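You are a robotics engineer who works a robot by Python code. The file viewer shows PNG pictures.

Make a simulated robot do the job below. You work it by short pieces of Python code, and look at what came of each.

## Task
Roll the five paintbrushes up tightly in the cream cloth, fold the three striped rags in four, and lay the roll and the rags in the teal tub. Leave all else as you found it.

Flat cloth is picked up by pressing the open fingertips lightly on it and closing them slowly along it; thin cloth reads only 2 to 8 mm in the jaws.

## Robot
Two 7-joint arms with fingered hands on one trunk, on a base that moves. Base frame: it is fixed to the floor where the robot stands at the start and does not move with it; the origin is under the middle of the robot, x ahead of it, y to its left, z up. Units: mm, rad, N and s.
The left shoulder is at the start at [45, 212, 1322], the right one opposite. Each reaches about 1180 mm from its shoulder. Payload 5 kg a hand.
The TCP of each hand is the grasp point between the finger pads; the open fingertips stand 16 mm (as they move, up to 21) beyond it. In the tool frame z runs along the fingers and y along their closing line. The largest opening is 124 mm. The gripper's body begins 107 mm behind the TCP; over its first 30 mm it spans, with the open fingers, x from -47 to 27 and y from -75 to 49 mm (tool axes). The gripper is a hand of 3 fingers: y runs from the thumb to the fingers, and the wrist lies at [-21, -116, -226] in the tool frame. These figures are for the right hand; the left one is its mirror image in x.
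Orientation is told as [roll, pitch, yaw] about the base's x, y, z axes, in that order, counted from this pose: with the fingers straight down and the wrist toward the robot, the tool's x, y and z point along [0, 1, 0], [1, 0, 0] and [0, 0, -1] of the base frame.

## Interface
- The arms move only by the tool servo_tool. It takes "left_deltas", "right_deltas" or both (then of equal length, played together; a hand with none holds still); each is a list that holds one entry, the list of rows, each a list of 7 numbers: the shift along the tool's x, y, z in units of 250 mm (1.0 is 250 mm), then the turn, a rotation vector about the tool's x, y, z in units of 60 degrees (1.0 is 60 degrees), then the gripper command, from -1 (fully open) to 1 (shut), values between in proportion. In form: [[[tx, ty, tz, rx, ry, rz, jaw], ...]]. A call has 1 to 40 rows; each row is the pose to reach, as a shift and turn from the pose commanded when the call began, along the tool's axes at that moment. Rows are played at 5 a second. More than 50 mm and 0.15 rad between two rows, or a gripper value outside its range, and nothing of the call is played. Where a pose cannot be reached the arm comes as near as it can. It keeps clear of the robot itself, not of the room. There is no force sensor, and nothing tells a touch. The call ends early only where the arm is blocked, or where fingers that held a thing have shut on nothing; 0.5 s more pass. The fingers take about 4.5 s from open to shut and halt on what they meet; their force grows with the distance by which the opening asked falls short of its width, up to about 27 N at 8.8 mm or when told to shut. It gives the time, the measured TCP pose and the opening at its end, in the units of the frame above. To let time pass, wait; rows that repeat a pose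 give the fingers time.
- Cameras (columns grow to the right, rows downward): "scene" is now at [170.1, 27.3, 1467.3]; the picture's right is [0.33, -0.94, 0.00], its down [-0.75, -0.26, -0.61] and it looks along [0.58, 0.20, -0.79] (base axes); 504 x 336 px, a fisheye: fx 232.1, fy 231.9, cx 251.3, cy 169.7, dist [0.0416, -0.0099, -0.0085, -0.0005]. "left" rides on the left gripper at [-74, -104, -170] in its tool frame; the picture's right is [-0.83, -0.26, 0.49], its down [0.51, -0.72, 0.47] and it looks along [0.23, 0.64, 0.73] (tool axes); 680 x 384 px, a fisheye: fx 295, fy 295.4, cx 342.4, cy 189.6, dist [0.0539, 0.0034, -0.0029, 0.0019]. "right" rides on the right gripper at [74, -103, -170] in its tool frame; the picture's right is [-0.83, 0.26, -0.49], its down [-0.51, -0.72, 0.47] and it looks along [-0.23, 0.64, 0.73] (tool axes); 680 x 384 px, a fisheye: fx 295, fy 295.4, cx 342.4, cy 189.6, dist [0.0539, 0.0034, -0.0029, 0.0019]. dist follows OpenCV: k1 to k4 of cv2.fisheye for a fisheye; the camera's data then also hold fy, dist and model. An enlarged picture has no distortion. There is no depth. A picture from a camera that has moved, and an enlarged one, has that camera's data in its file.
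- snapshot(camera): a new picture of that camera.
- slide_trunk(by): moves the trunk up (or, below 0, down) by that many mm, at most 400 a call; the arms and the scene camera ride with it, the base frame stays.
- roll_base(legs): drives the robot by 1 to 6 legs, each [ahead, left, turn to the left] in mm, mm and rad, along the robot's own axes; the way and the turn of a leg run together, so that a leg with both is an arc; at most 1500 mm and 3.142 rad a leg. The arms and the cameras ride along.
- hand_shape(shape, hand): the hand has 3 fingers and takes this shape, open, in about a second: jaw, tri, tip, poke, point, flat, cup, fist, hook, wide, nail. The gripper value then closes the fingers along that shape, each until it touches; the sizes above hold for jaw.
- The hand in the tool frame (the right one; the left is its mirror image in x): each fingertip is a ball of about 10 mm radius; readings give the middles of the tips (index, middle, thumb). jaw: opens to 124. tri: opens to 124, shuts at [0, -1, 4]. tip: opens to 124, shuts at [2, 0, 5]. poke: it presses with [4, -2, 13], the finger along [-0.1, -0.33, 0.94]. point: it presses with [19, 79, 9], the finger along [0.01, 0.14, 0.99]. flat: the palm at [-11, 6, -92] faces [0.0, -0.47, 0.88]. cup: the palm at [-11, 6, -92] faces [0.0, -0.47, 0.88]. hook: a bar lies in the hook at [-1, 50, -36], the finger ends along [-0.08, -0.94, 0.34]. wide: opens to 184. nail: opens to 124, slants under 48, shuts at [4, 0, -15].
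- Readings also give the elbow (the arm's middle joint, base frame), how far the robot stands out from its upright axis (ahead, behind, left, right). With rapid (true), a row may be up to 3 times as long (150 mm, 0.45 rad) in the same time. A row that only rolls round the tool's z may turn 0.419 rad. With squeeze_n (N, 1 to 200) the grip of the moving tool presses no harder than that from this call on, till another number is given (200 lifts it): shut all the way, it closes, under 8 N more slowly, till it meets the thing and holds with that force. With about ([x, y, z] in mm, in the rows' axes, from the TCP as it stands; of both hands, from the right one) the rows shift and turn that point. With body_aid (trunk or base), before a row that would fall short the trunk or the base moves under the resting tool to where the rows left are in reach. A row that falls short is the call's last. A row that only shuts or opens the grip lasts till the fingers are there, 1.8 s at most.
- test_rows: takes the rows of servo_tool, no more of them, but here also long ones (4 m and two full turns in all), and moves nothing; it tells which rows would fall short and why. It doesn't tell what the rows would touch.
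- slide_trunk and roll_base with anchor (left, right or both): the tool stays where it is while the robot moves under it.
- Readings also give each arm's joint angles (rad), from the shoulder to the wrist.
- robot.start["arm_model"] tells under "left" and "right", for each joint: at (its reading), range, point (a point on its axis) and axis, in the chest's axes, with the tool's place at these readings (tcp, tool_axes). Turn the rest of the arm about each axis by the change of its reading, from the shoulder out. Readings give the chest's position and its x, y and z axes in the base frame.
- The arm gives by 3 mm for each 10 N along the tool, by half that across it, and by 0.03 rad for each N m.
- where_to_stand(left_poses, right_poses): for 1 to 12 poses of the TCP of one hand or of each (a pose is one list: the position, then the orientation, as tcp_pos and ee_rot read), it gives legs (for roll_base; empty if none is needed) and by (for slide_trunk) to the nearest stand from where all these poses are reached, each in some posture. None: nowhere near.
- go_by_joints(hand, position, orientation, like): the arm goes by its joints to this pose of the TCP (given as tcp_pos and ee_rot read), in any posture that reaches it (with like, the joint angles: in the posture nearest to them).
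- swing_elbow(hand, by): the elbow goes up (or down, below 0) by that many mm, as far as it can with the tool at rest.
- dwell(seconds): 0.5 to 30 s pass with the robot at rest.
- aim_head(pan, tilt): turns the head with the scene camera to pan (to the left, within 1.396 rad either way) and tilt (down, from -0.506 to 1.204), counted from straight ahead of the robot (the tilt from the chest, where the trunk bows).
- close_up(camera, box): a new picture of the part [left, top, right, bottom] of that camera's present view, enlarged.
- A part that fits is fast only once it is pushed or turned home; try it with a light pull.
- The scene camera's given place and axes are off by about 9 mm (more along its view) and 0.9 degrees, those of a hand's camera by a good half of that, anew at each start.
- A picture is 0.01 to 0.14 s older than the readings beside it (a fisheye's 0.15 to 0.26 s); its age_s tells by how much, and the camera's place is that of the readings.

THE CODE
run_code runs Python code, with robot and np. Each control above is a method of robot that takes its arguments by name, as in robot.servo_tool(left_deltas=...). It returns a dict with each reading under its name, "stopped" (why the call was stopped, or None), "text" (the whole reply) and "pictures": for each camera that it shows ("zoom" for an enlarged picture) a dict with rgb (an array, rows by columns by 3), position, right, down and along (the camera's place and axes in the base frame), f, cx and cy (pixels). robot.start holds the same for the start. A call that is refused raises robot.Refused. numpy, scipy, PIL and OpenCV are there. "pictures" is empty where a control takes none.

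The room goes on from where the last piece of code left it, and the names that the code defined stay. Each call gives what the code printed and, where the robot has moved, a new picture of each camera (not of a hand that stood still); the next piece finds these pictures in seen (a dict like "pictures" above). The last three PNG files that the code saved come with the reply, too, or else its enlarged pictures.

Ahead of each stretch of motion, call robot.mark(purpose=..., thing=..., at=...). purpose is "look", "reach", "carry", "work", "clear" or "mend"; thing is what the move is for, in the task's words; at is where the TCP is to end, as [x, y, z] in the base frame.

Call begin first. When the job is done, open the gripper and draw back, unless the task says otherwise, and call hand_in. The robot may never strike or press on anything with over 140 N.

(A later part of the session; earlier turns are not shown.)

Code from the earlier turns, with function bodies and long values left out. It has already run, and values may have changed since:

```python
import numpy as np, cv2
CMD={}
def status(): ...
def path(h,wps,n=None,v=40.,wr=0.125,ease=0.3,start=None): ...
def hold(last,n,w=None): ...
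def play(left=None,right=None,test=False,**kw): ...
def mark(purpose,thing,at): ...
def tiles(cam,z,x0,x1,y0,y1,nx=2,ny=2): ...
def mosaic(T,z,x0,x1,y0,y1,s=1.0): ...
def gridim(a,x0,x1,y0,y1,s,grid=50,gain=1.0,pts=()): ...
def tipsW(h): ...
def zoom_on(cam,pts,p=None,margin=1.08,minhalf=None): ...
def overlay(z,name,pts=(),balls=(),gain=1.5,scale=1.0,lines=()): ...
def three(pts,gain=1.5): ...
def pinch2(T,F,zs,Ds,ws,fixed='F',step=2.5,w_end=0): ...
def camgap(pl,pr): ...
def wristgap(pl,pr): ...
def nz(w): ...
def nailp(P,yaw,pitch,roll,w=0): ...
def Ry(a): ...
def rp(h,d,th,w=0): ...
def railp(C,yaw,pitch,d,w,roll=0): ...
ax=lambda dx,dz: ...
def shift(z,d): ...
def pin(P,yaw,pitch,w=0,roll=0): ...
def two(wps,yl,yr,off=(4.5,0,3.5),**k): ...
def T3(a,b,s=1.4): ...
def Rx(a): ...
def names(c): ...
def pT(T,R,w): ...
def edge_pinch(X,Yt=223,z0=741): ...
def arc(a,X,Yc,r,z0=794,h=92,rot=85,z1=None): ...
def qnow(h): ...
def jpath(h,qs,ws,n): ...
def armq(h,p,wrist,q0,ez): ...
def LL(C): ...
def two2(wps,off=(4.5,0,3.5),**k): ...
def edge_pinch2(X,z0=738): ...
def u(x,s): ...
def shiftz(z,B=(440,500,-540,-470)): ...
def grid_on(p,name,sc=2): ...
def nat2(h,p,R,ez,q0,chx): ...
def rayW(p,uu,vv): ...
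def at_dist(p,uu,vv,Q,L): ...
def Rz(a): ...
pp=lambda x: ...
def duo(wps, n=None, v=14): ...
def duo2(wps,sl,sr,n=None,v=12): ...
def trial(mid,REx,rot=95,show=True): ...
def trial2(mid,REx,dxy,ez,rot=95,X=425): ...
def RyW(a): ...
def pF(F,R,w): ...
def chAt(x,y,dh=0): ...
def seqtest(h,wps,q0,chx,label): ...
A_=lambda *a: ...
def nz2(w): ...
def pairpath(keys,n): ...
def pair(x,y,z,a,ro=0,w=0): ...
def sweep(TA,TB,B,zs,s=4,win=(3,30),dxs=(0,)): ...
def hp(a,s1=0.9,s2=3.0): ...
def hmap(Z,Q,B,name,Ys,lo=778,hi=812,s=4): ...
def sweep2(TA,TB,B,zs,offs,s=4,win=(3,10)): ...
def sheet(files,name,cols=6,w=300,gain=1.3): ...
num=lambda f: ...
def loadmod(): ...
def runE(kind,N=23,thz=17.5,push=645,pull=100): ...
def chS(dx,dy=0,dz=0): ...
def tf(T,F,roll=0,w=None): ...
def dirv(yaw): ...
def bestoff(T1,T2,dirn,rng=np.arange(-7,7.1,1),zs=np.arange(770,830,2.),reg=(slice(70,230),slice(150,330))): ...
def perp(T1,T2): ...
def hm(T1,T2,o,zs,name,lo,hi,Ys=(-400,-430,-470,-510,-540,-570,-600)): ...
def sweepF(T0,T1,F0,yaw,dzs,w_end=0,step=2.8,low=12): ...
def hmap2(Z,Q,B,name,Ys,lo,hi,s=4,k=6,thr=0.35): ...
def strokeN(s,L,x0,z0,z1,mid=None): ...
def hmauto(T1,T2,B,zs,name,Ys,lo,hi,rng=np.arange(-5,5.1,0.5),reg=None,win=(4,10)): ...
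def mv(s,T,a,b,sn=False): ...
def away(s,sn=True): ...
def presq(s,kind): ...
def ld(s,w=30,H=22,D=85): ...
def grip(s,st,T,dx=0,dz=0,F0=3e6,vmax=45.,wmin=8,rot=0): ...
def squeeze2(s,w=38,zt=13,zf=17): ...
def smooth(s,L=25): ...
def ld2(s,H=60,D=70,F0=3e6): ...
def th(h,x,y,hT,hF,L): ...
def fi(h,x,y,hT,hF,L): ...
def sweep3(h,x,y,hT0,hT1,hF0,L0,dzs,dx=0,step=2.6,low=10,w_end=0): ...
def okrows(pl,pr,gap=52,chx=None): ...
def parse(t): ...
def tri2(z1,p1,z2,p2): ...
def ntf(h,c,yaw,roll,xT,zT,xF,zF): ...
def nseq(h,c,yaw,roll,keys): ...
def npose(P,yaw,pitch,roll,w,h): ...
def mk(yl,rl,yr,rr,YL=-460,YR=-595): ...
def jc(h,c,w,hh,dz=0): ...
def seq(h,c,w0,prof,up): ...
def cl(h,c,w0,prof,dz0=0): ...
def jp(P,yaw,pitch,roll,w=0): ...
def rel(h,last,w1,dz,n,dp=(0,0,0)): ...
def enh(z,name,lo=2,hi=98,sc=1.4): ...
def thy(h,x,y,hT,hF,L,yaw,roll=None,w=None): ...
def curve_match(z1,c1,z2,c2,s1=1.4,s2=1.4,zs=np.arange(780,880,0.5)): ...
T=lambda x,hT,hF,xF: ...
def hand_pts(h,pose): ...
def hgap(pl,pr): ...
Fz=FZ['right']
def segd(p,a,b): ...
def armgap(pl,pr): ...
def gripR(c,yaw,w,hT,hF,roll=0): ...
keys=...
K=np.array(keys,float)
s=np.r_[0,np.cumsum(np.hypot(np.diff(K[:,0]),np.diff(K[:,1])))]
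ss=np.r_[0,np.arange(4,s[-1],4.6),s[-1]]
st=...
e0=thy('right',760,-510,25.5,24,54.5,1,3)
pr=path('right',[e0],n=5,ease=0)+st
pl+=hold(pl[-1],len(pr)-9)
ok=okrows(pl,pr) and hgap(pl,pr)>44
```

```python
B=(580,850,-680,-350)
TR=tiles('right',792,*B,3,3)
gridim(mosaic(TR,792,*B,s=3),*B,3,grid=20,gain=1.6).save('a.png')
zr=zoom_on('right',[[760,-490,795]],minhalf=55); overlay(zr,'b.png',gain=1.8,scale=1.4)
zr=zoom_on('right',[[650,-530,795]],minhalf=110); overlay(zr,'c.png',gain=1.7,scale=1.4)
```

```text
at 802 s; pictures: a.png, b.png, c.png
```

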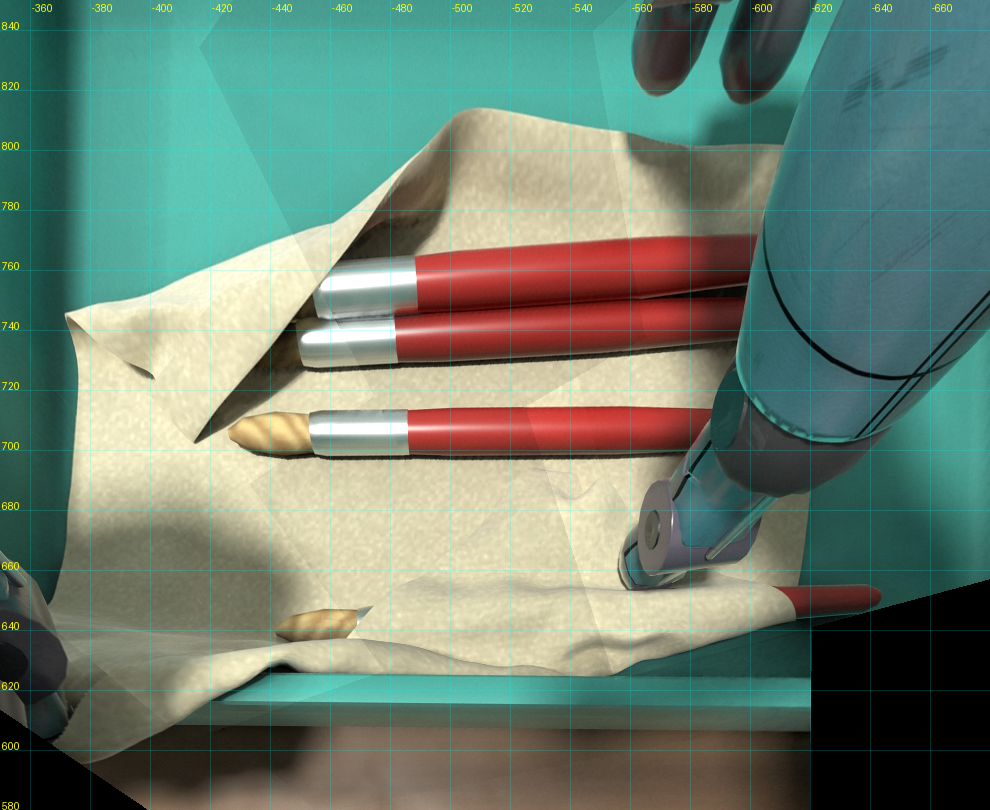

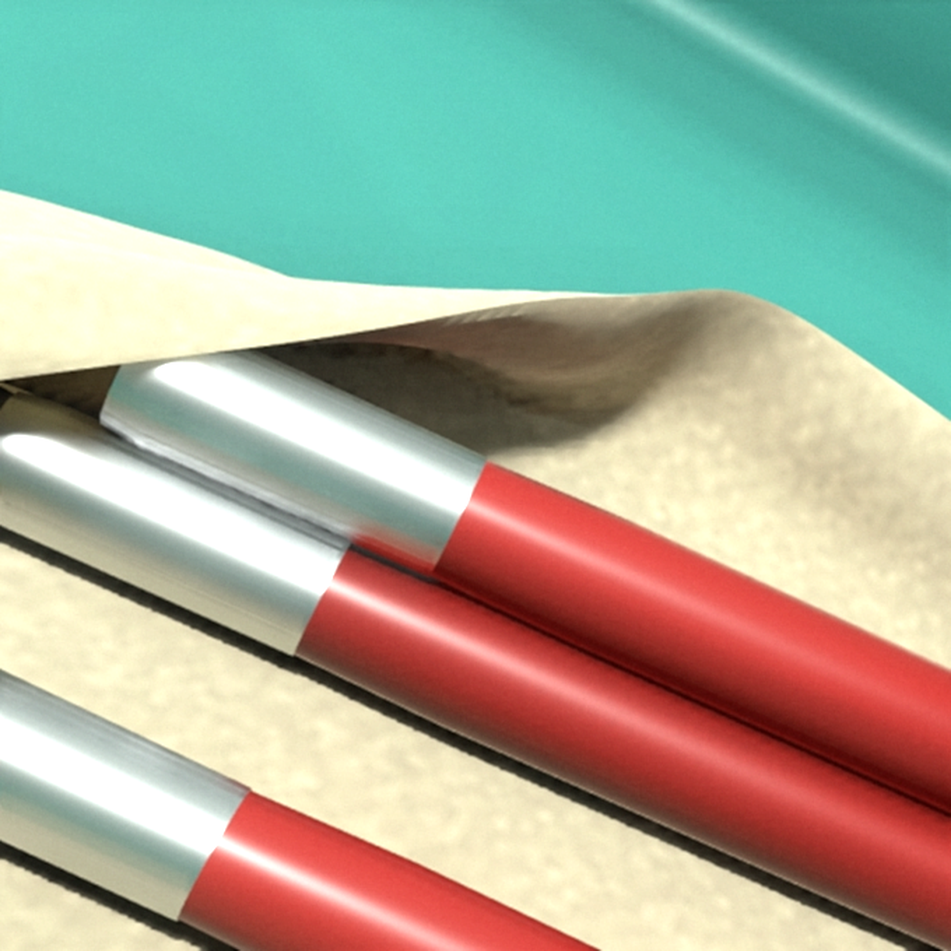

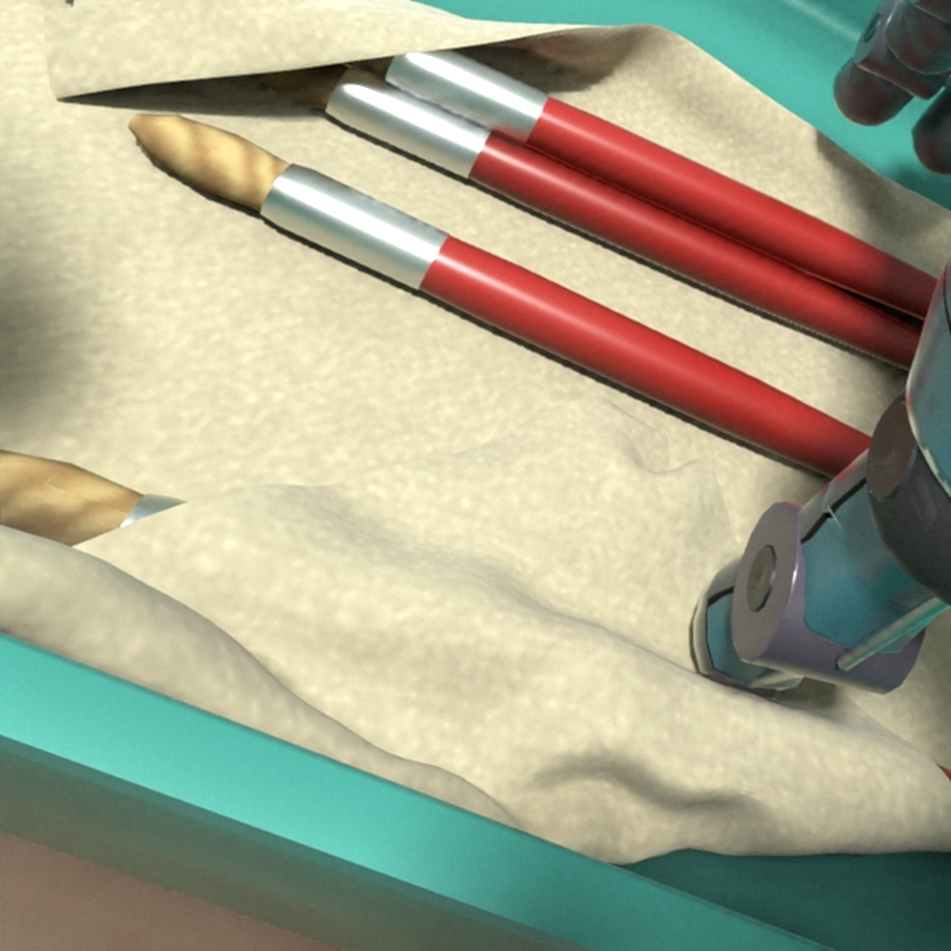

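```python
T=lambda x,y,hT,hF,xF,yw=6,rl=3: thy('right',x,y,hT,hF,(xF-x)/np.cos(np.radians(yw)),yw,rl)
a1=thy('right',658,-562,34,48,108,1,3); a2=T(628,-540,44,46,696); a3=T(624,-538,26,26,684); a4=T(623,-538,13.5,19,683)
pr=path('right',[a1],n=4,ease=0)+path('right',[a2],n=9,start=a1,ease=0)+path('right',[a3,a4],n=7,start=a2,ease=0)
pr+=[T(x,-539,13,19,683) for x in (620,616,613,610)]
pl=hold(CMD['left'],len(pr)); print(hgap(pl,pr),armgap(pl,pr))
mark('mend','cream cloth: take the folded-in corner',pr[-1][0])
if okrows(pl,pr) and hgap(pl,pr)>44:
    play(None,pr,squeeze_n=200)
    status(); print(tipsW('right'))
    zl,zr,zs=three([[600,-470,790],[730,-470,800],[600,-640,790],[730,-640,800]])
```

```text
78 188
left err 0.0 margin [1.32, 0.68, 1.03, 0.73, 2.39, 1.33, 1.72] elbowY 239.0 wristY -204.0 max dw 0.0
right err 0.2 margin [1.88, 1.05, 2.51, 0.74, 1.95, 0.64, 2.84] elbowY -536.0 wristY -598.0 max dw 4.5
camgap 202
left W [ 578.6 -408.6  861.9] ypr [-46.2 -19.1 -26.4] w 1.1 | cmd-meas [-0.2 -1.1 -0.2] [ 0.3 -0.2  0.3] elbow [ 557.  241. 1018.] q [1.65, 0.28, -1.53, 1.78, 0.48, -0.66, 1.28]
right W [ 648.1 -535.4  809.9] ypr [ 6.  -5.3  2.6] w 55.4 | cmd-meas [-1.9 -0.1 -3.5] [0.4 0.6 0.1] elbow [ 105. -525.  867.] q [0.73, 0.7, 0.06, 1.78, 0.91, -1.27, -0.16]
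t 807.3 stopped None trunk [-409.0, 155.0]
[[ 683.8 -523.4  808. ]
 [ 687.2 -546.7  809.1]
 [ 609.7 -539.5  803.4]]
at 808 s; pictures: scene, right, a.png, b.png, c.png
```

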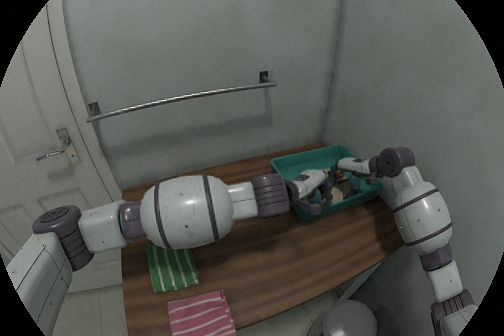

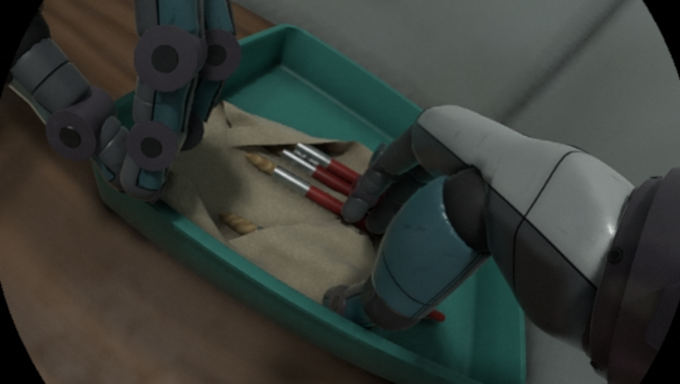

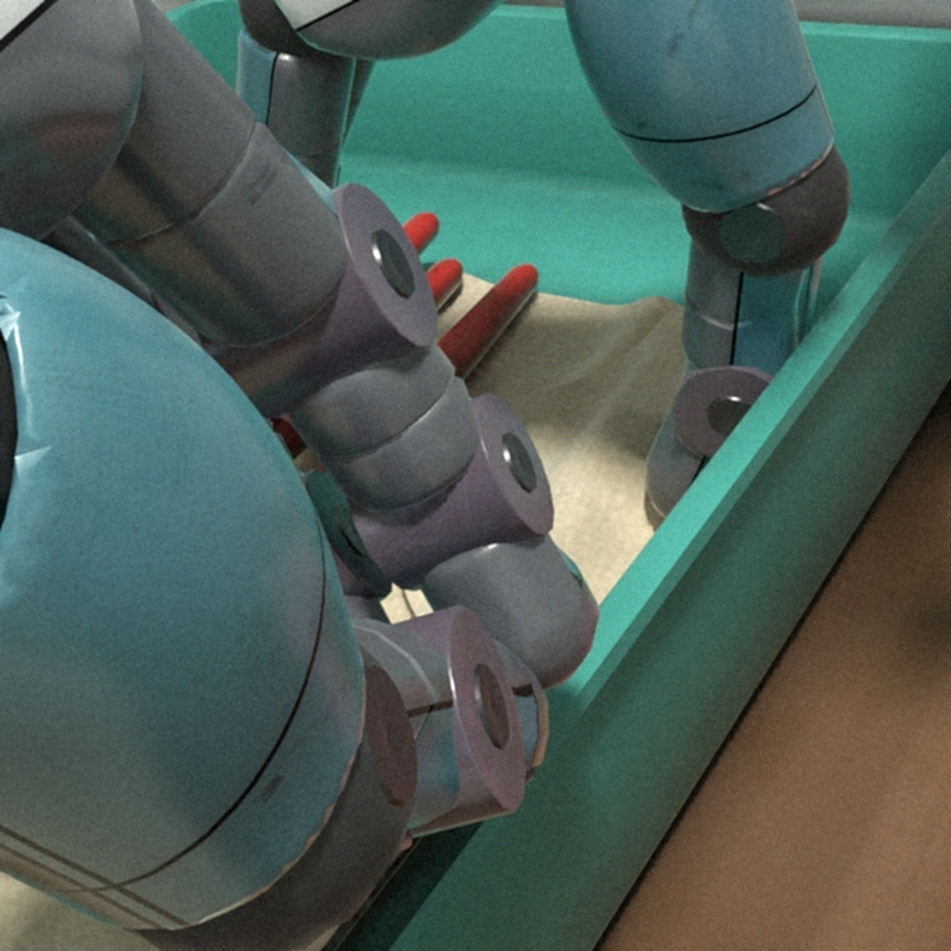

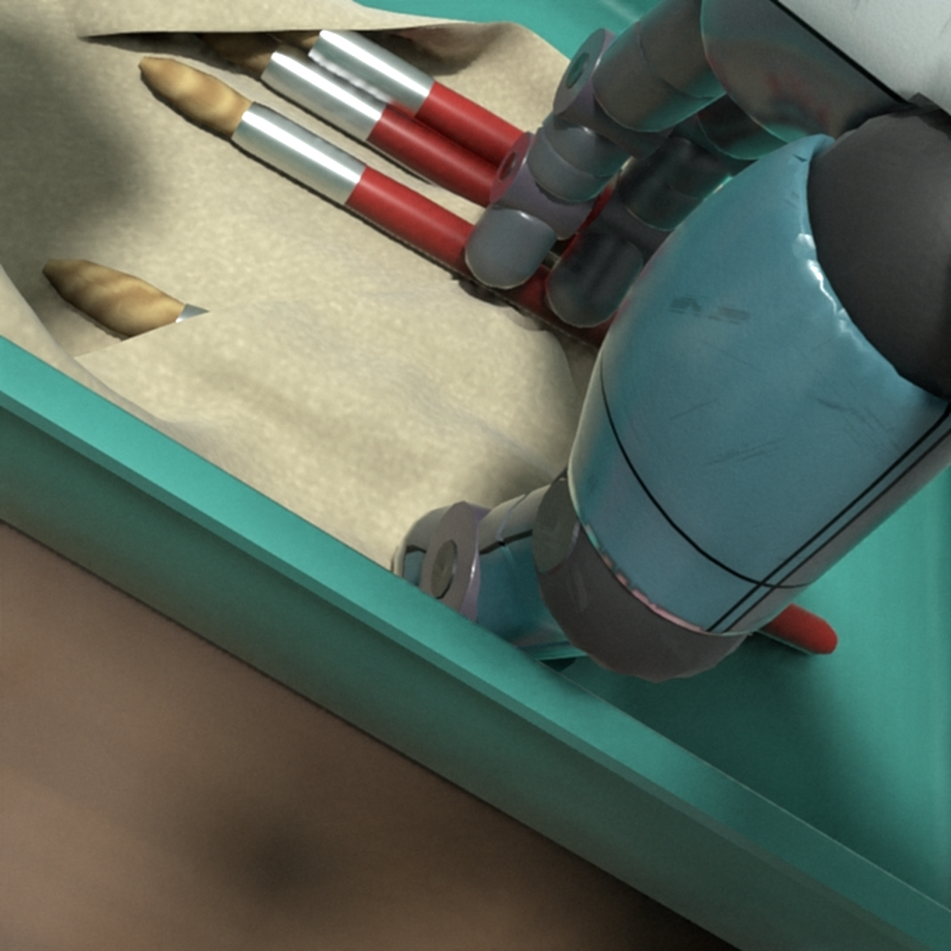

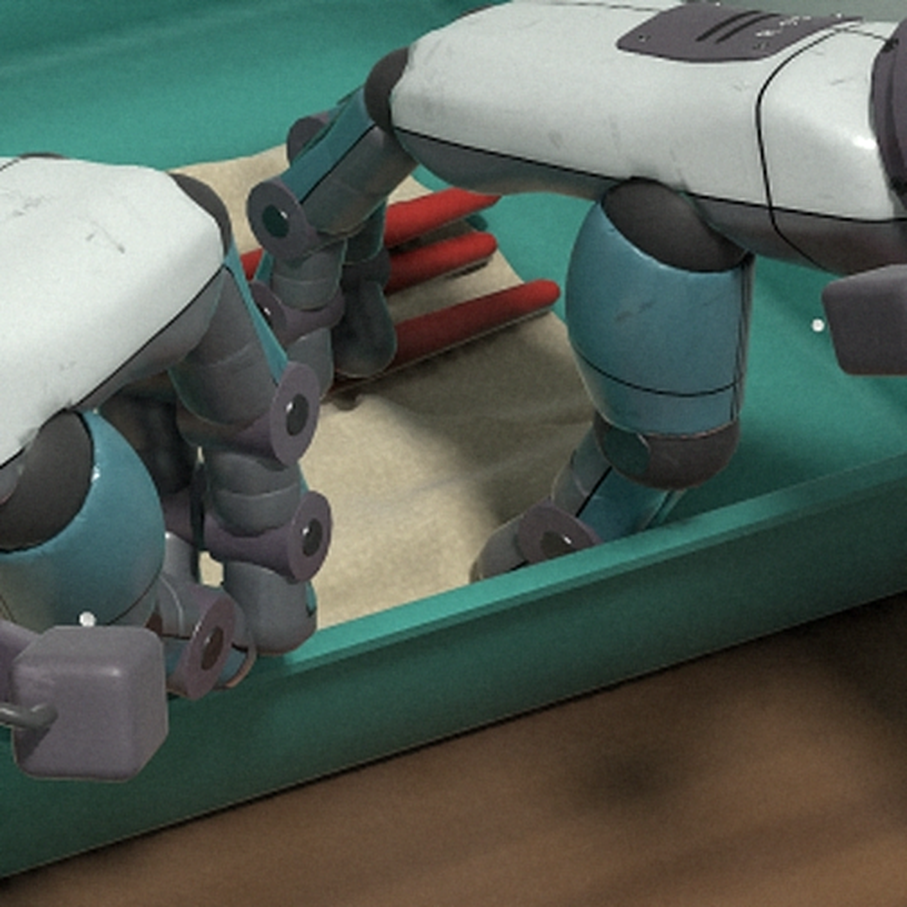

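```python
B=(590,780,-670,-410)
TR=tiles('right',792,*B,3,3)
im=mosaic(TR,792,*B,s=4)
gridim(im,*B,4,grid=20,gain=1.6).save('a.png')
zr=zoom_on('right',[[660,-520,795]],minhalf=60); overlay(zr,'b.png',gain=1.8,scale=1.4); enh(zr,'c.png')
```

```text
at 808 s; pictures: a.png, b.png, c.png
```

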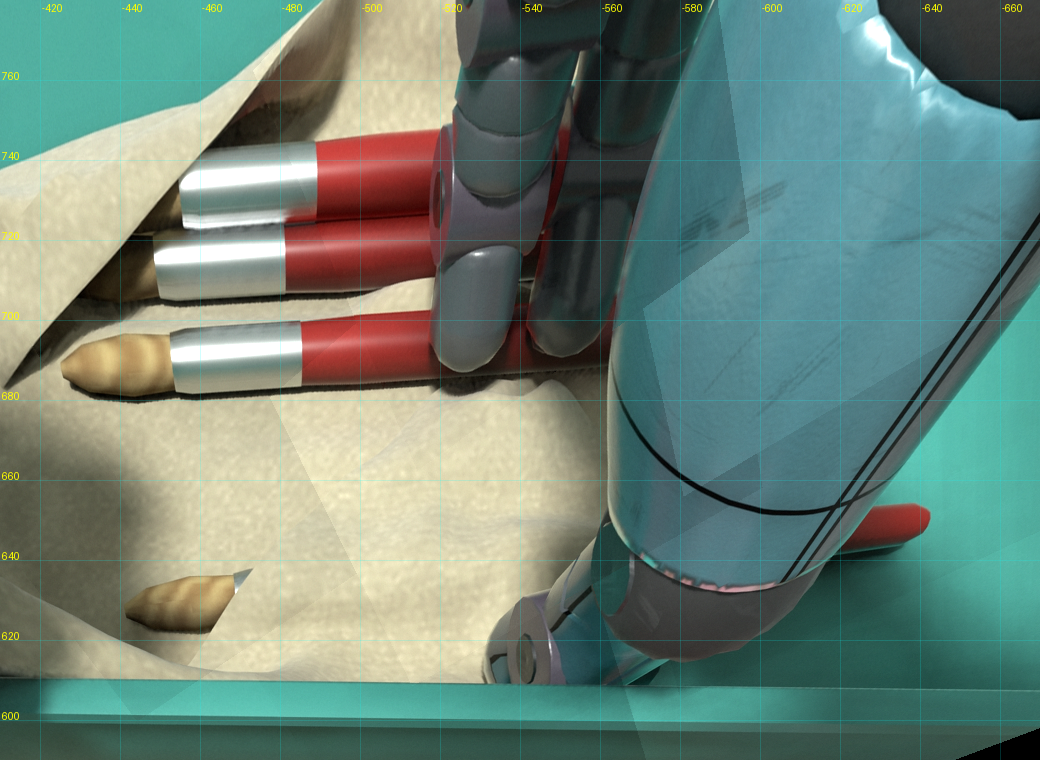

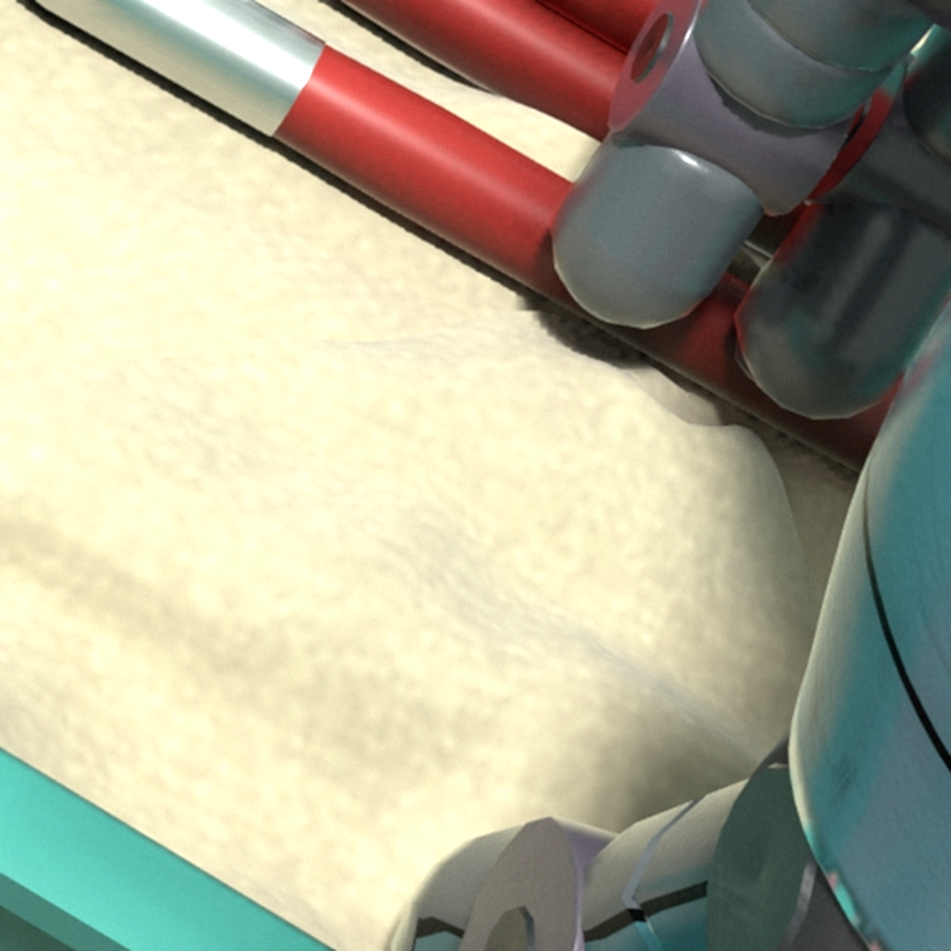

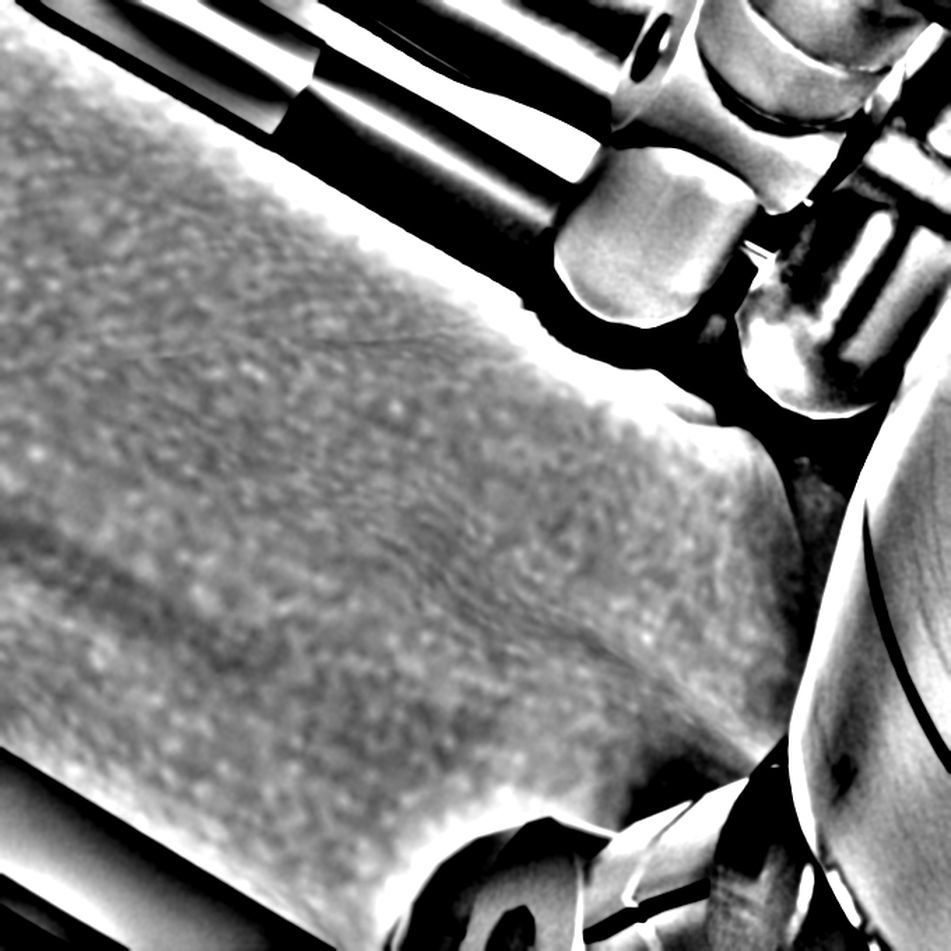

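```python
prof=[(682,17,16),(680,15,16),(677,14.8,16),(674,14.8,16),(671,14.8,16),(668,14.8,16),(665,14.8,16),(662,14.8,16),(659,15,16),(656,16,16),(653.5,19,16.5),(651,22,17),(648,24.5,18),(644.5,26,19),(641,26.5,20),(637.5,26.5,21.5),(634,26,22.5)]
pr=[T(611,-539,hT,hF,xF) for xF,hF,hT in prof]
e=jp([622,-538,Fz+24],6,-7,3,0); pr+=[e]*5
pl=hold(CMD['left'],len(pr)); print(hgap(pl,pr),armgap(pl,pr))
if okrows(pl,pr) and hgap(pl,pr)>44:
    play(None,pr,squeeze_n=200)
    status(); print(tipsW('right'))
    zl,zr,zs=three([[600,-470,790],[700,-470,800],[600,-620,790],[700,-620,800]])
```

```text
87 188
left err 0.0 margin [1.32, 0.68, 1.03, 0.73, 2.39, 1.33, 1.72] elbowY 239.0 wristY -204.0 max dw 0.0
right err 0.2 margin [1.75, 1.09, 2.39, 0.66, 1.9, 0.63, 2.79] elbowY -535.0 wristY -587.0 max dw 3.7
camgap 199
left W [ 578.9 -408.9  861.7] ypr [-46.2 -19.1 -26.4] w 1.1 | cmd-meas [-0.4 -0.9  0. ] [ 0.3 -0.2  0.3] elbow [ 557.  241. 1018.] q [1.65, 0.28, -1.53, 1.78, 0.48, -0.66, 1.28]
right W [ 621.3 -538.7  814.1] ypr [ 6.  -6.8  3. ] w 2.2 | cmd-meas [0.2 0.4 0.3] [ 0.  -0.2 -0. ] elbow [  73. -528.  866.] q [0.65, 0.72, 0.13, 1.84, 0.95, -1.24, -0.16]
t 812.9 stopped None trunk [-409.0, 155.0]
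[[ 629.2 -528.2  811.5]
 [ 628.9 -553.7  813.1]
 [ 619.3 -539.7  814. ]]
at 813 s; pictures: scene, right, a.png, b.png, c.png
```

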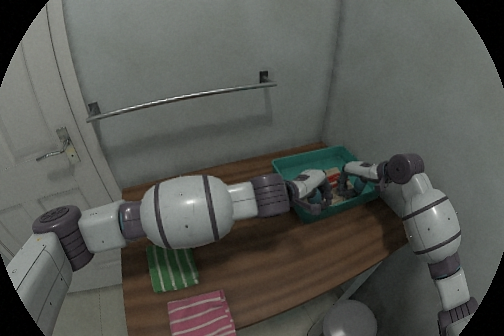

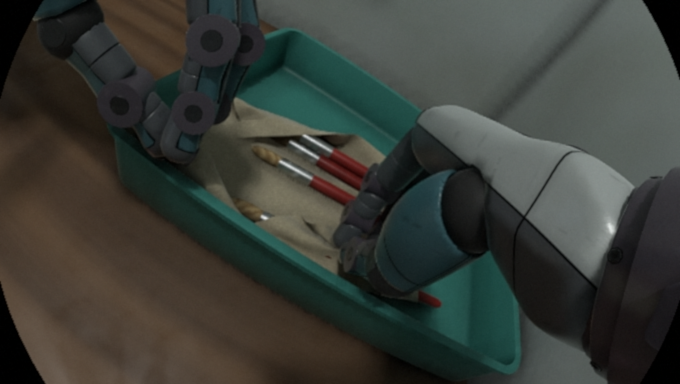

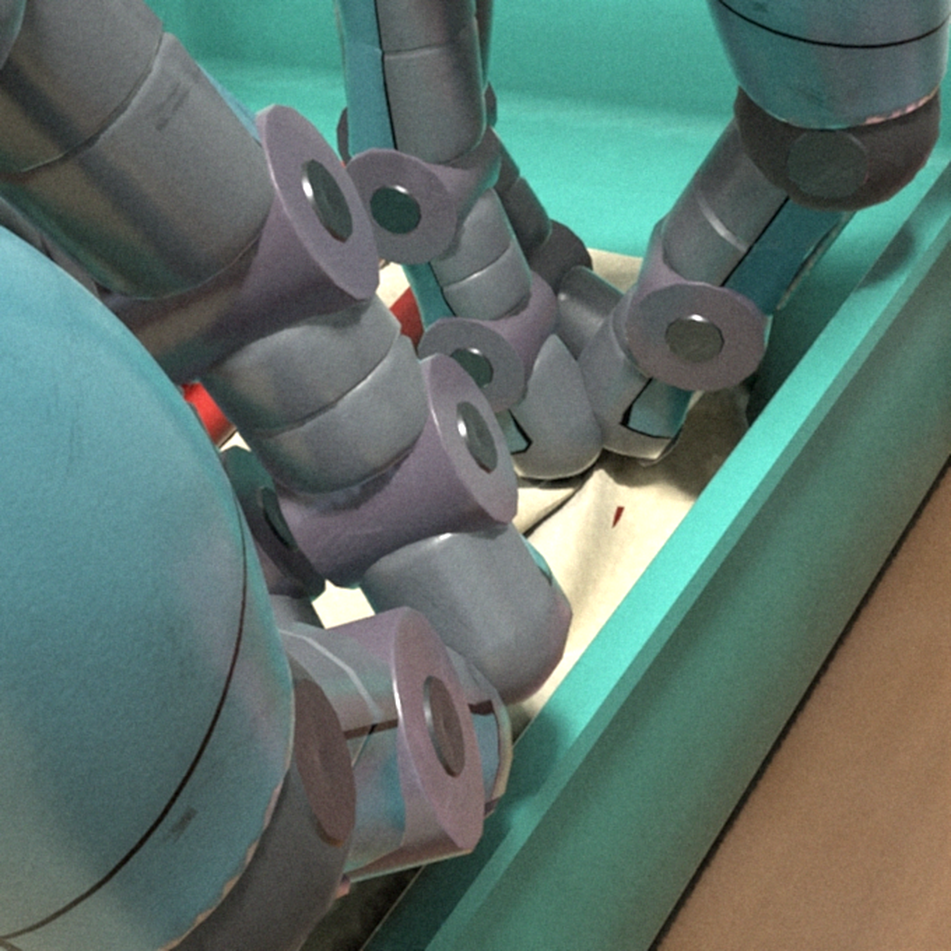

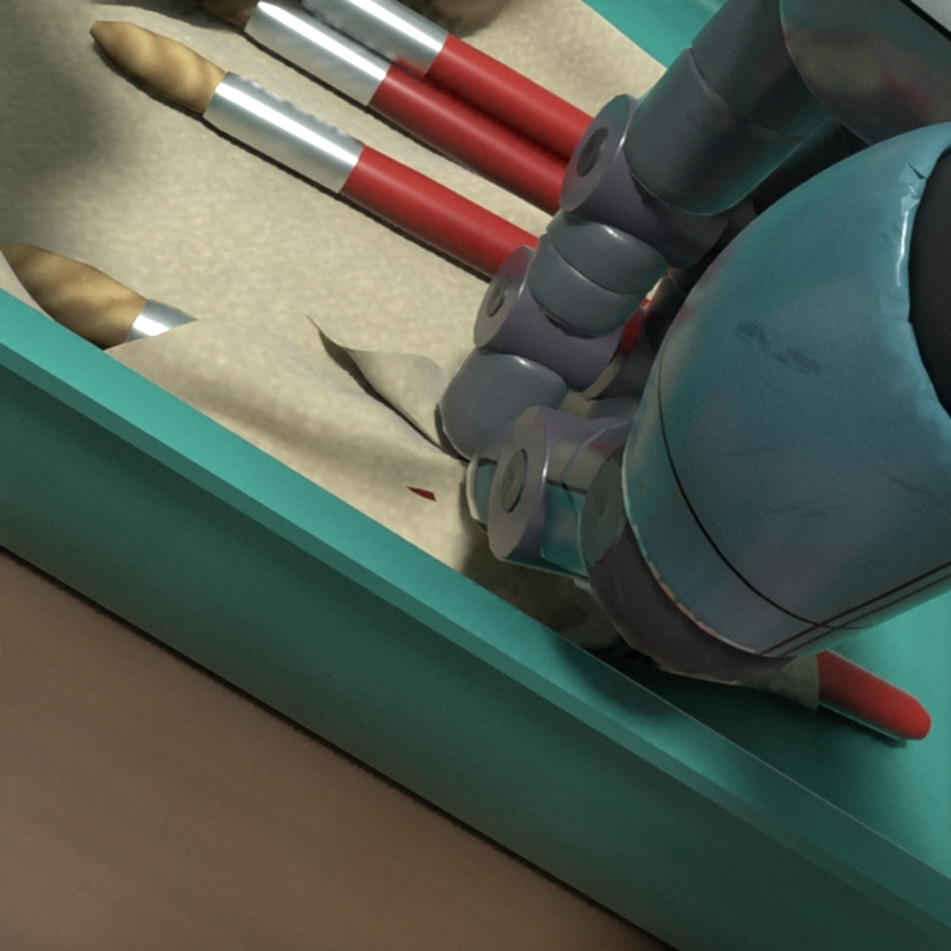

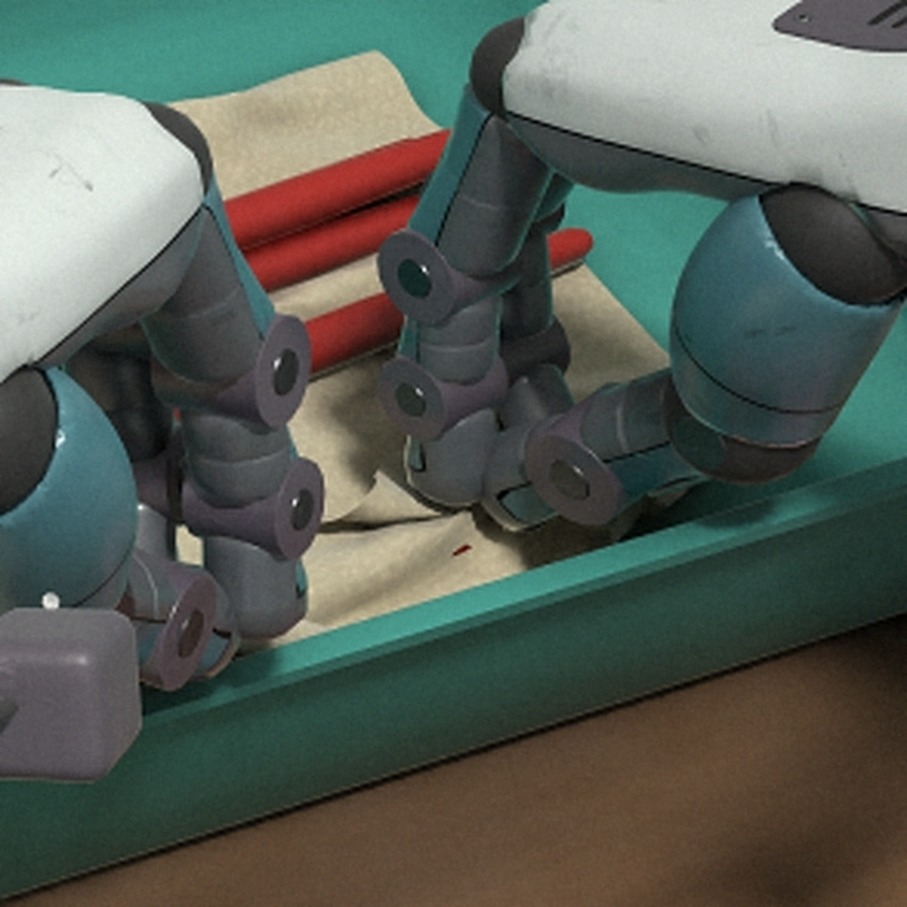

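```python
pr=path('right',[jp([624,-542,Fz+50],5,-3,3,0)],n=6)
pl=hold(CMD['left'],len(pr)); print(hgap(pl,pr),armgap(pl,pr))
if okrows(pl,pr) and hgap(pl,pr)>44:
    play(None,pr,squeeze_n=200)
    status(); print(tipsW('right'))
    zl,zr,zs=three([[600,-470,790],[700,-470,800],[600,-620,790],[700,-620,800]])
```

```text
89 213
left err 0.0 margin [1.32, 0.68, 1.03, 0.73, 2.39, 1.33, 1.72] elbowY 239.0 wristY -204.0 max dw 0.0
right err 0.1 margin [1.8, 1.13, 2.44, 0.67, 1.92, 0.66, 2.85] elbowY -543.0 wristY -586.0 max dw 0.0
camgap 199
left W [ 578.8 -408.8  861.7] ypr [-46.2 -19.1 -26.4] w 1.1 | cmd-meas [-0.3 -0.9  0. ] [ 0.3 -0.2  0.3] elbow [ 557.  241. 1018.] q [1.65, 0.28, -1.53, 1.78, 0.48, -0.66, 1.28]
right W [ 623.4 -542.1  840. ] ypr [ 5.3 -2.9  2.8] w 2.7 | cmd-meas [ 0.4 -0.2  0.4] [ 0.2 -0.1 -0.3] elbow [  95. -544.  884.] q [0.72, 0.76, 0.09, 1.84, 0.94, -1.34, -0.1]
t 814.6 stopped None trunk [-409.0, 155.0]
[[ 630.2 -531.7  835.6]
 [ 632.3 -555.9  835.8]
 [ 618.1 -543.5  838.5]]
at 815 s; pictures: scene, right, a.png, b.png, c.png
```

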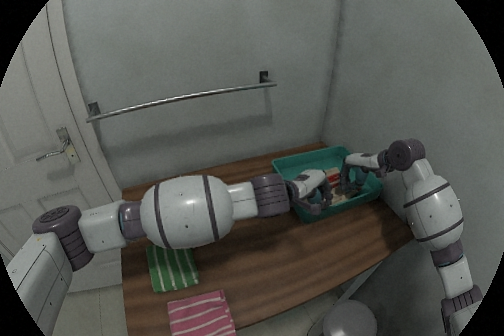

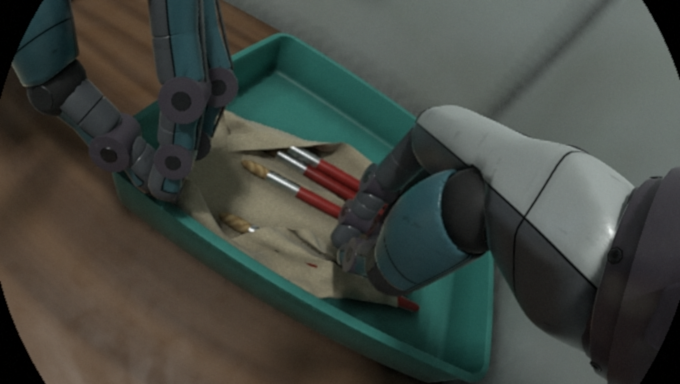

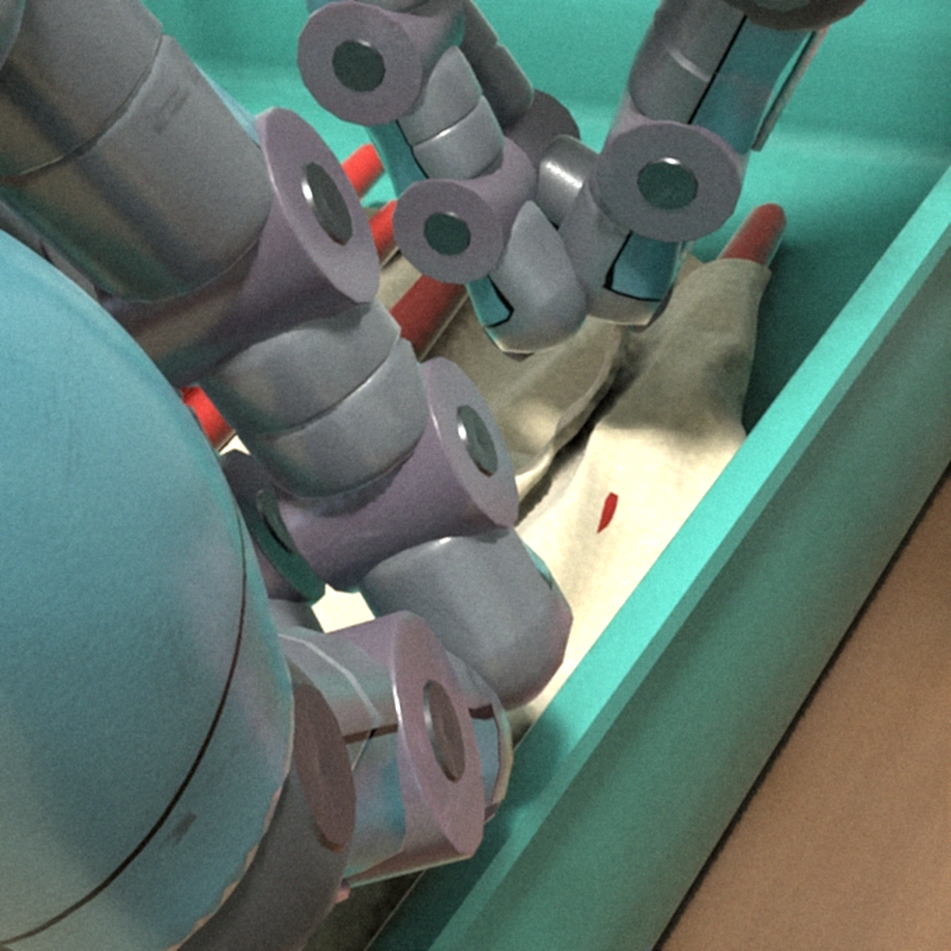

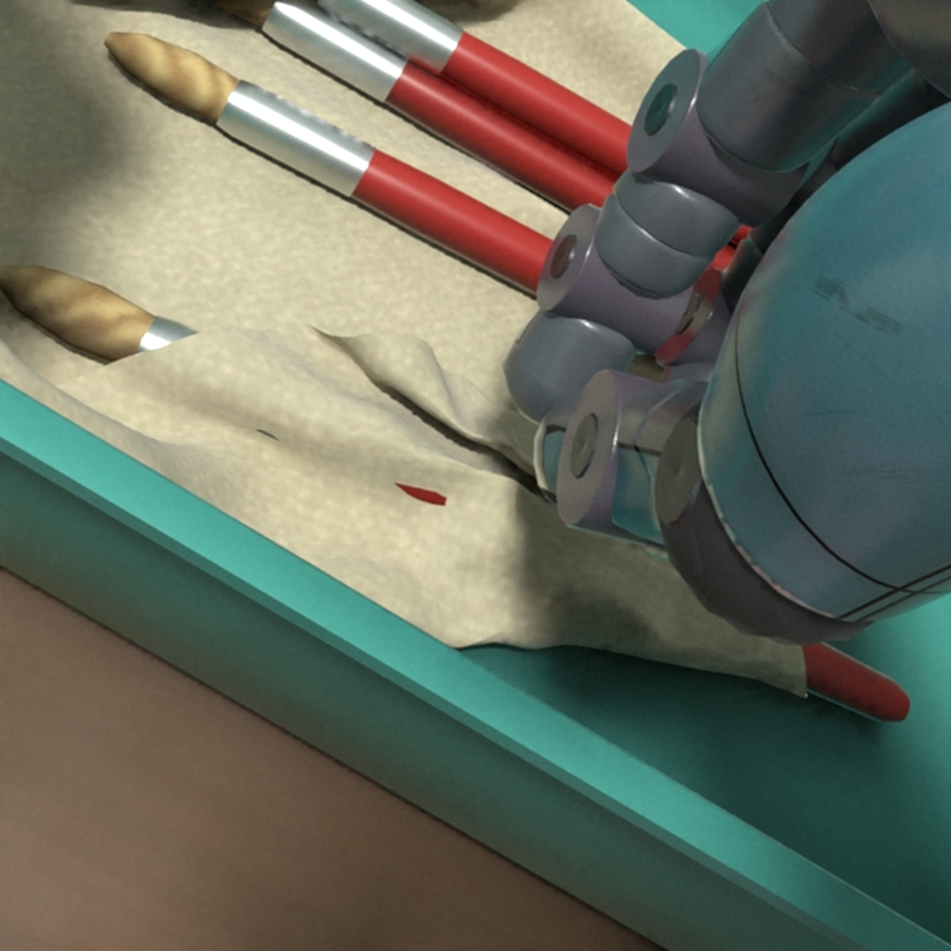

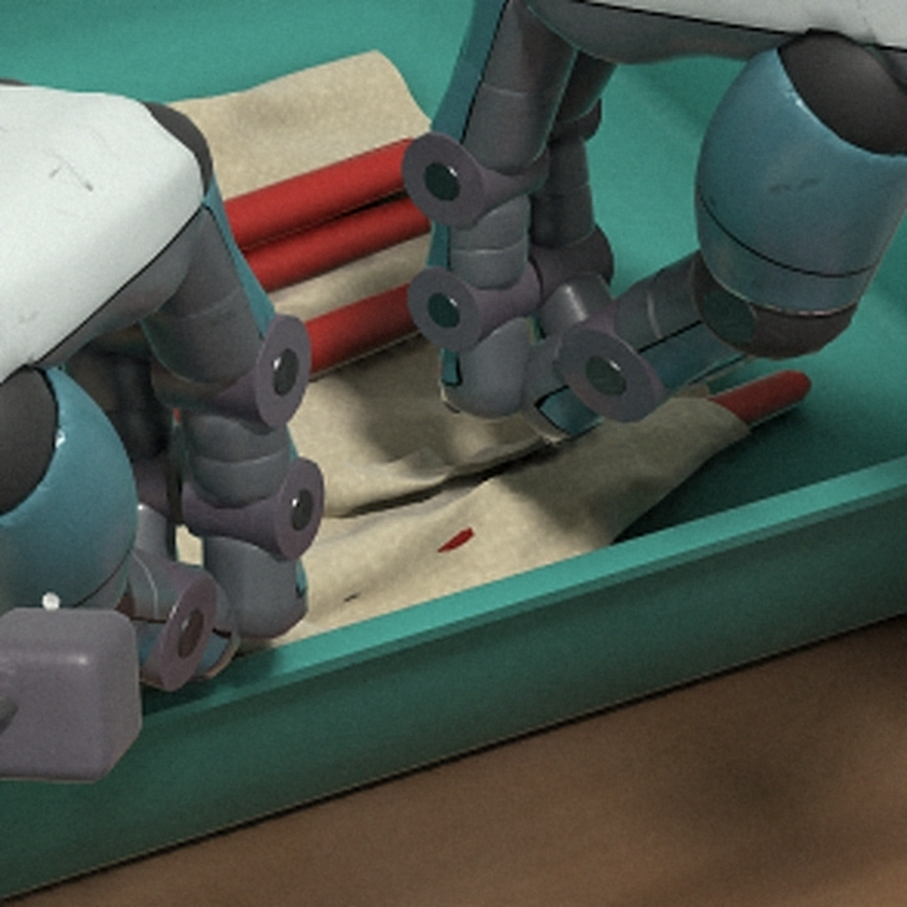

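```python
l1=jp([549,-422,841],-36,-16,-18,0)
pl=path('left',[l1],n=7)
pl+=[jp([549-0.3*k,-422,841],-36,-16,-18,4.0*k) for k in (1,2,3,4)]
l2=jp([552,-420,880],-30,-10,-14,22); l3=jp([610,-405,905],-22,0,-9,26)
pl+=path('left',[l2,l3],n=11,start=pl[-1])
r1=jp([650,-575,880],-2,0,-3,22); r2=jp([682,-612,868],-8,4,-10,40)
pr=path('right',[r1,r2],n=len(pl))
print(hgap(pl,pr),armgap(pl,pr))
mark('mend','paintbrush caught in the folded corner',r2[0])
if okrows(pl,pr) and hgap(pl,pr)>44:
    play(pl,pr,squeeze_n=200); status()
    B=(560,830,-690,-350)
    TL=tiles('left',792,*B,3,3); TR=tiles('right',792,*B,3,3)
    gridim(mosaic(TL,792,*B,s=3),*B,3,grid=20,gain=1.6).save('a.png'); gridim(mosaic(TR,792,*B,s=3),*B,3,grid=20,gain=1.6).save('b.png')
    overlay(zoom_on('scene',[[560,-370,790],[800,-370,790],[560,-660,790],[800,-660,790]]),'c.png',gain=1.3,scale=1.8)
```

```text
70 168
left err 0.1 margin [1.22, 0.45, 1.04, 0.67, 2.22, 0.54, 1.55] elbowY 127.0 wristY -309.0 max dw 4.0
right err 0.1 margin [1.88, 1.16, 2.43, 0.68, 1.92, 0.53, 2.91] elbowY -562.0 wristY -586.0 max dw 2.3
camgap 151
left W [ 610.9 -403.7  909.4] ypr [-22.1   0.   -9.1] w 25.3 | cmd-meas [-0.6 -0.7 -0.1] [ 0.1 -0.   0.1] elbow [ 564.  128. 1060.] q [1.74, 0.05, -1.4, 1.67, 0.64, -1.46, 1.38]
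right W [ 682.1 -611.   871.9] ypr [ -8.1   4.2 -10. ] w 39.1 | cmd-meas [ 0.3 -0.3  0.4] [ 0.  -0.2  0.1] elbow [ 182. -557.  927.] q [1.0, 0.77, -0.13, 1.67, 0.63, -1.49, 0.05]
t 819.5 stopped None trunk [-409.0, 155.0]
at 820 s; pictures: scene, right, left, a.png, b.png, c.png
```

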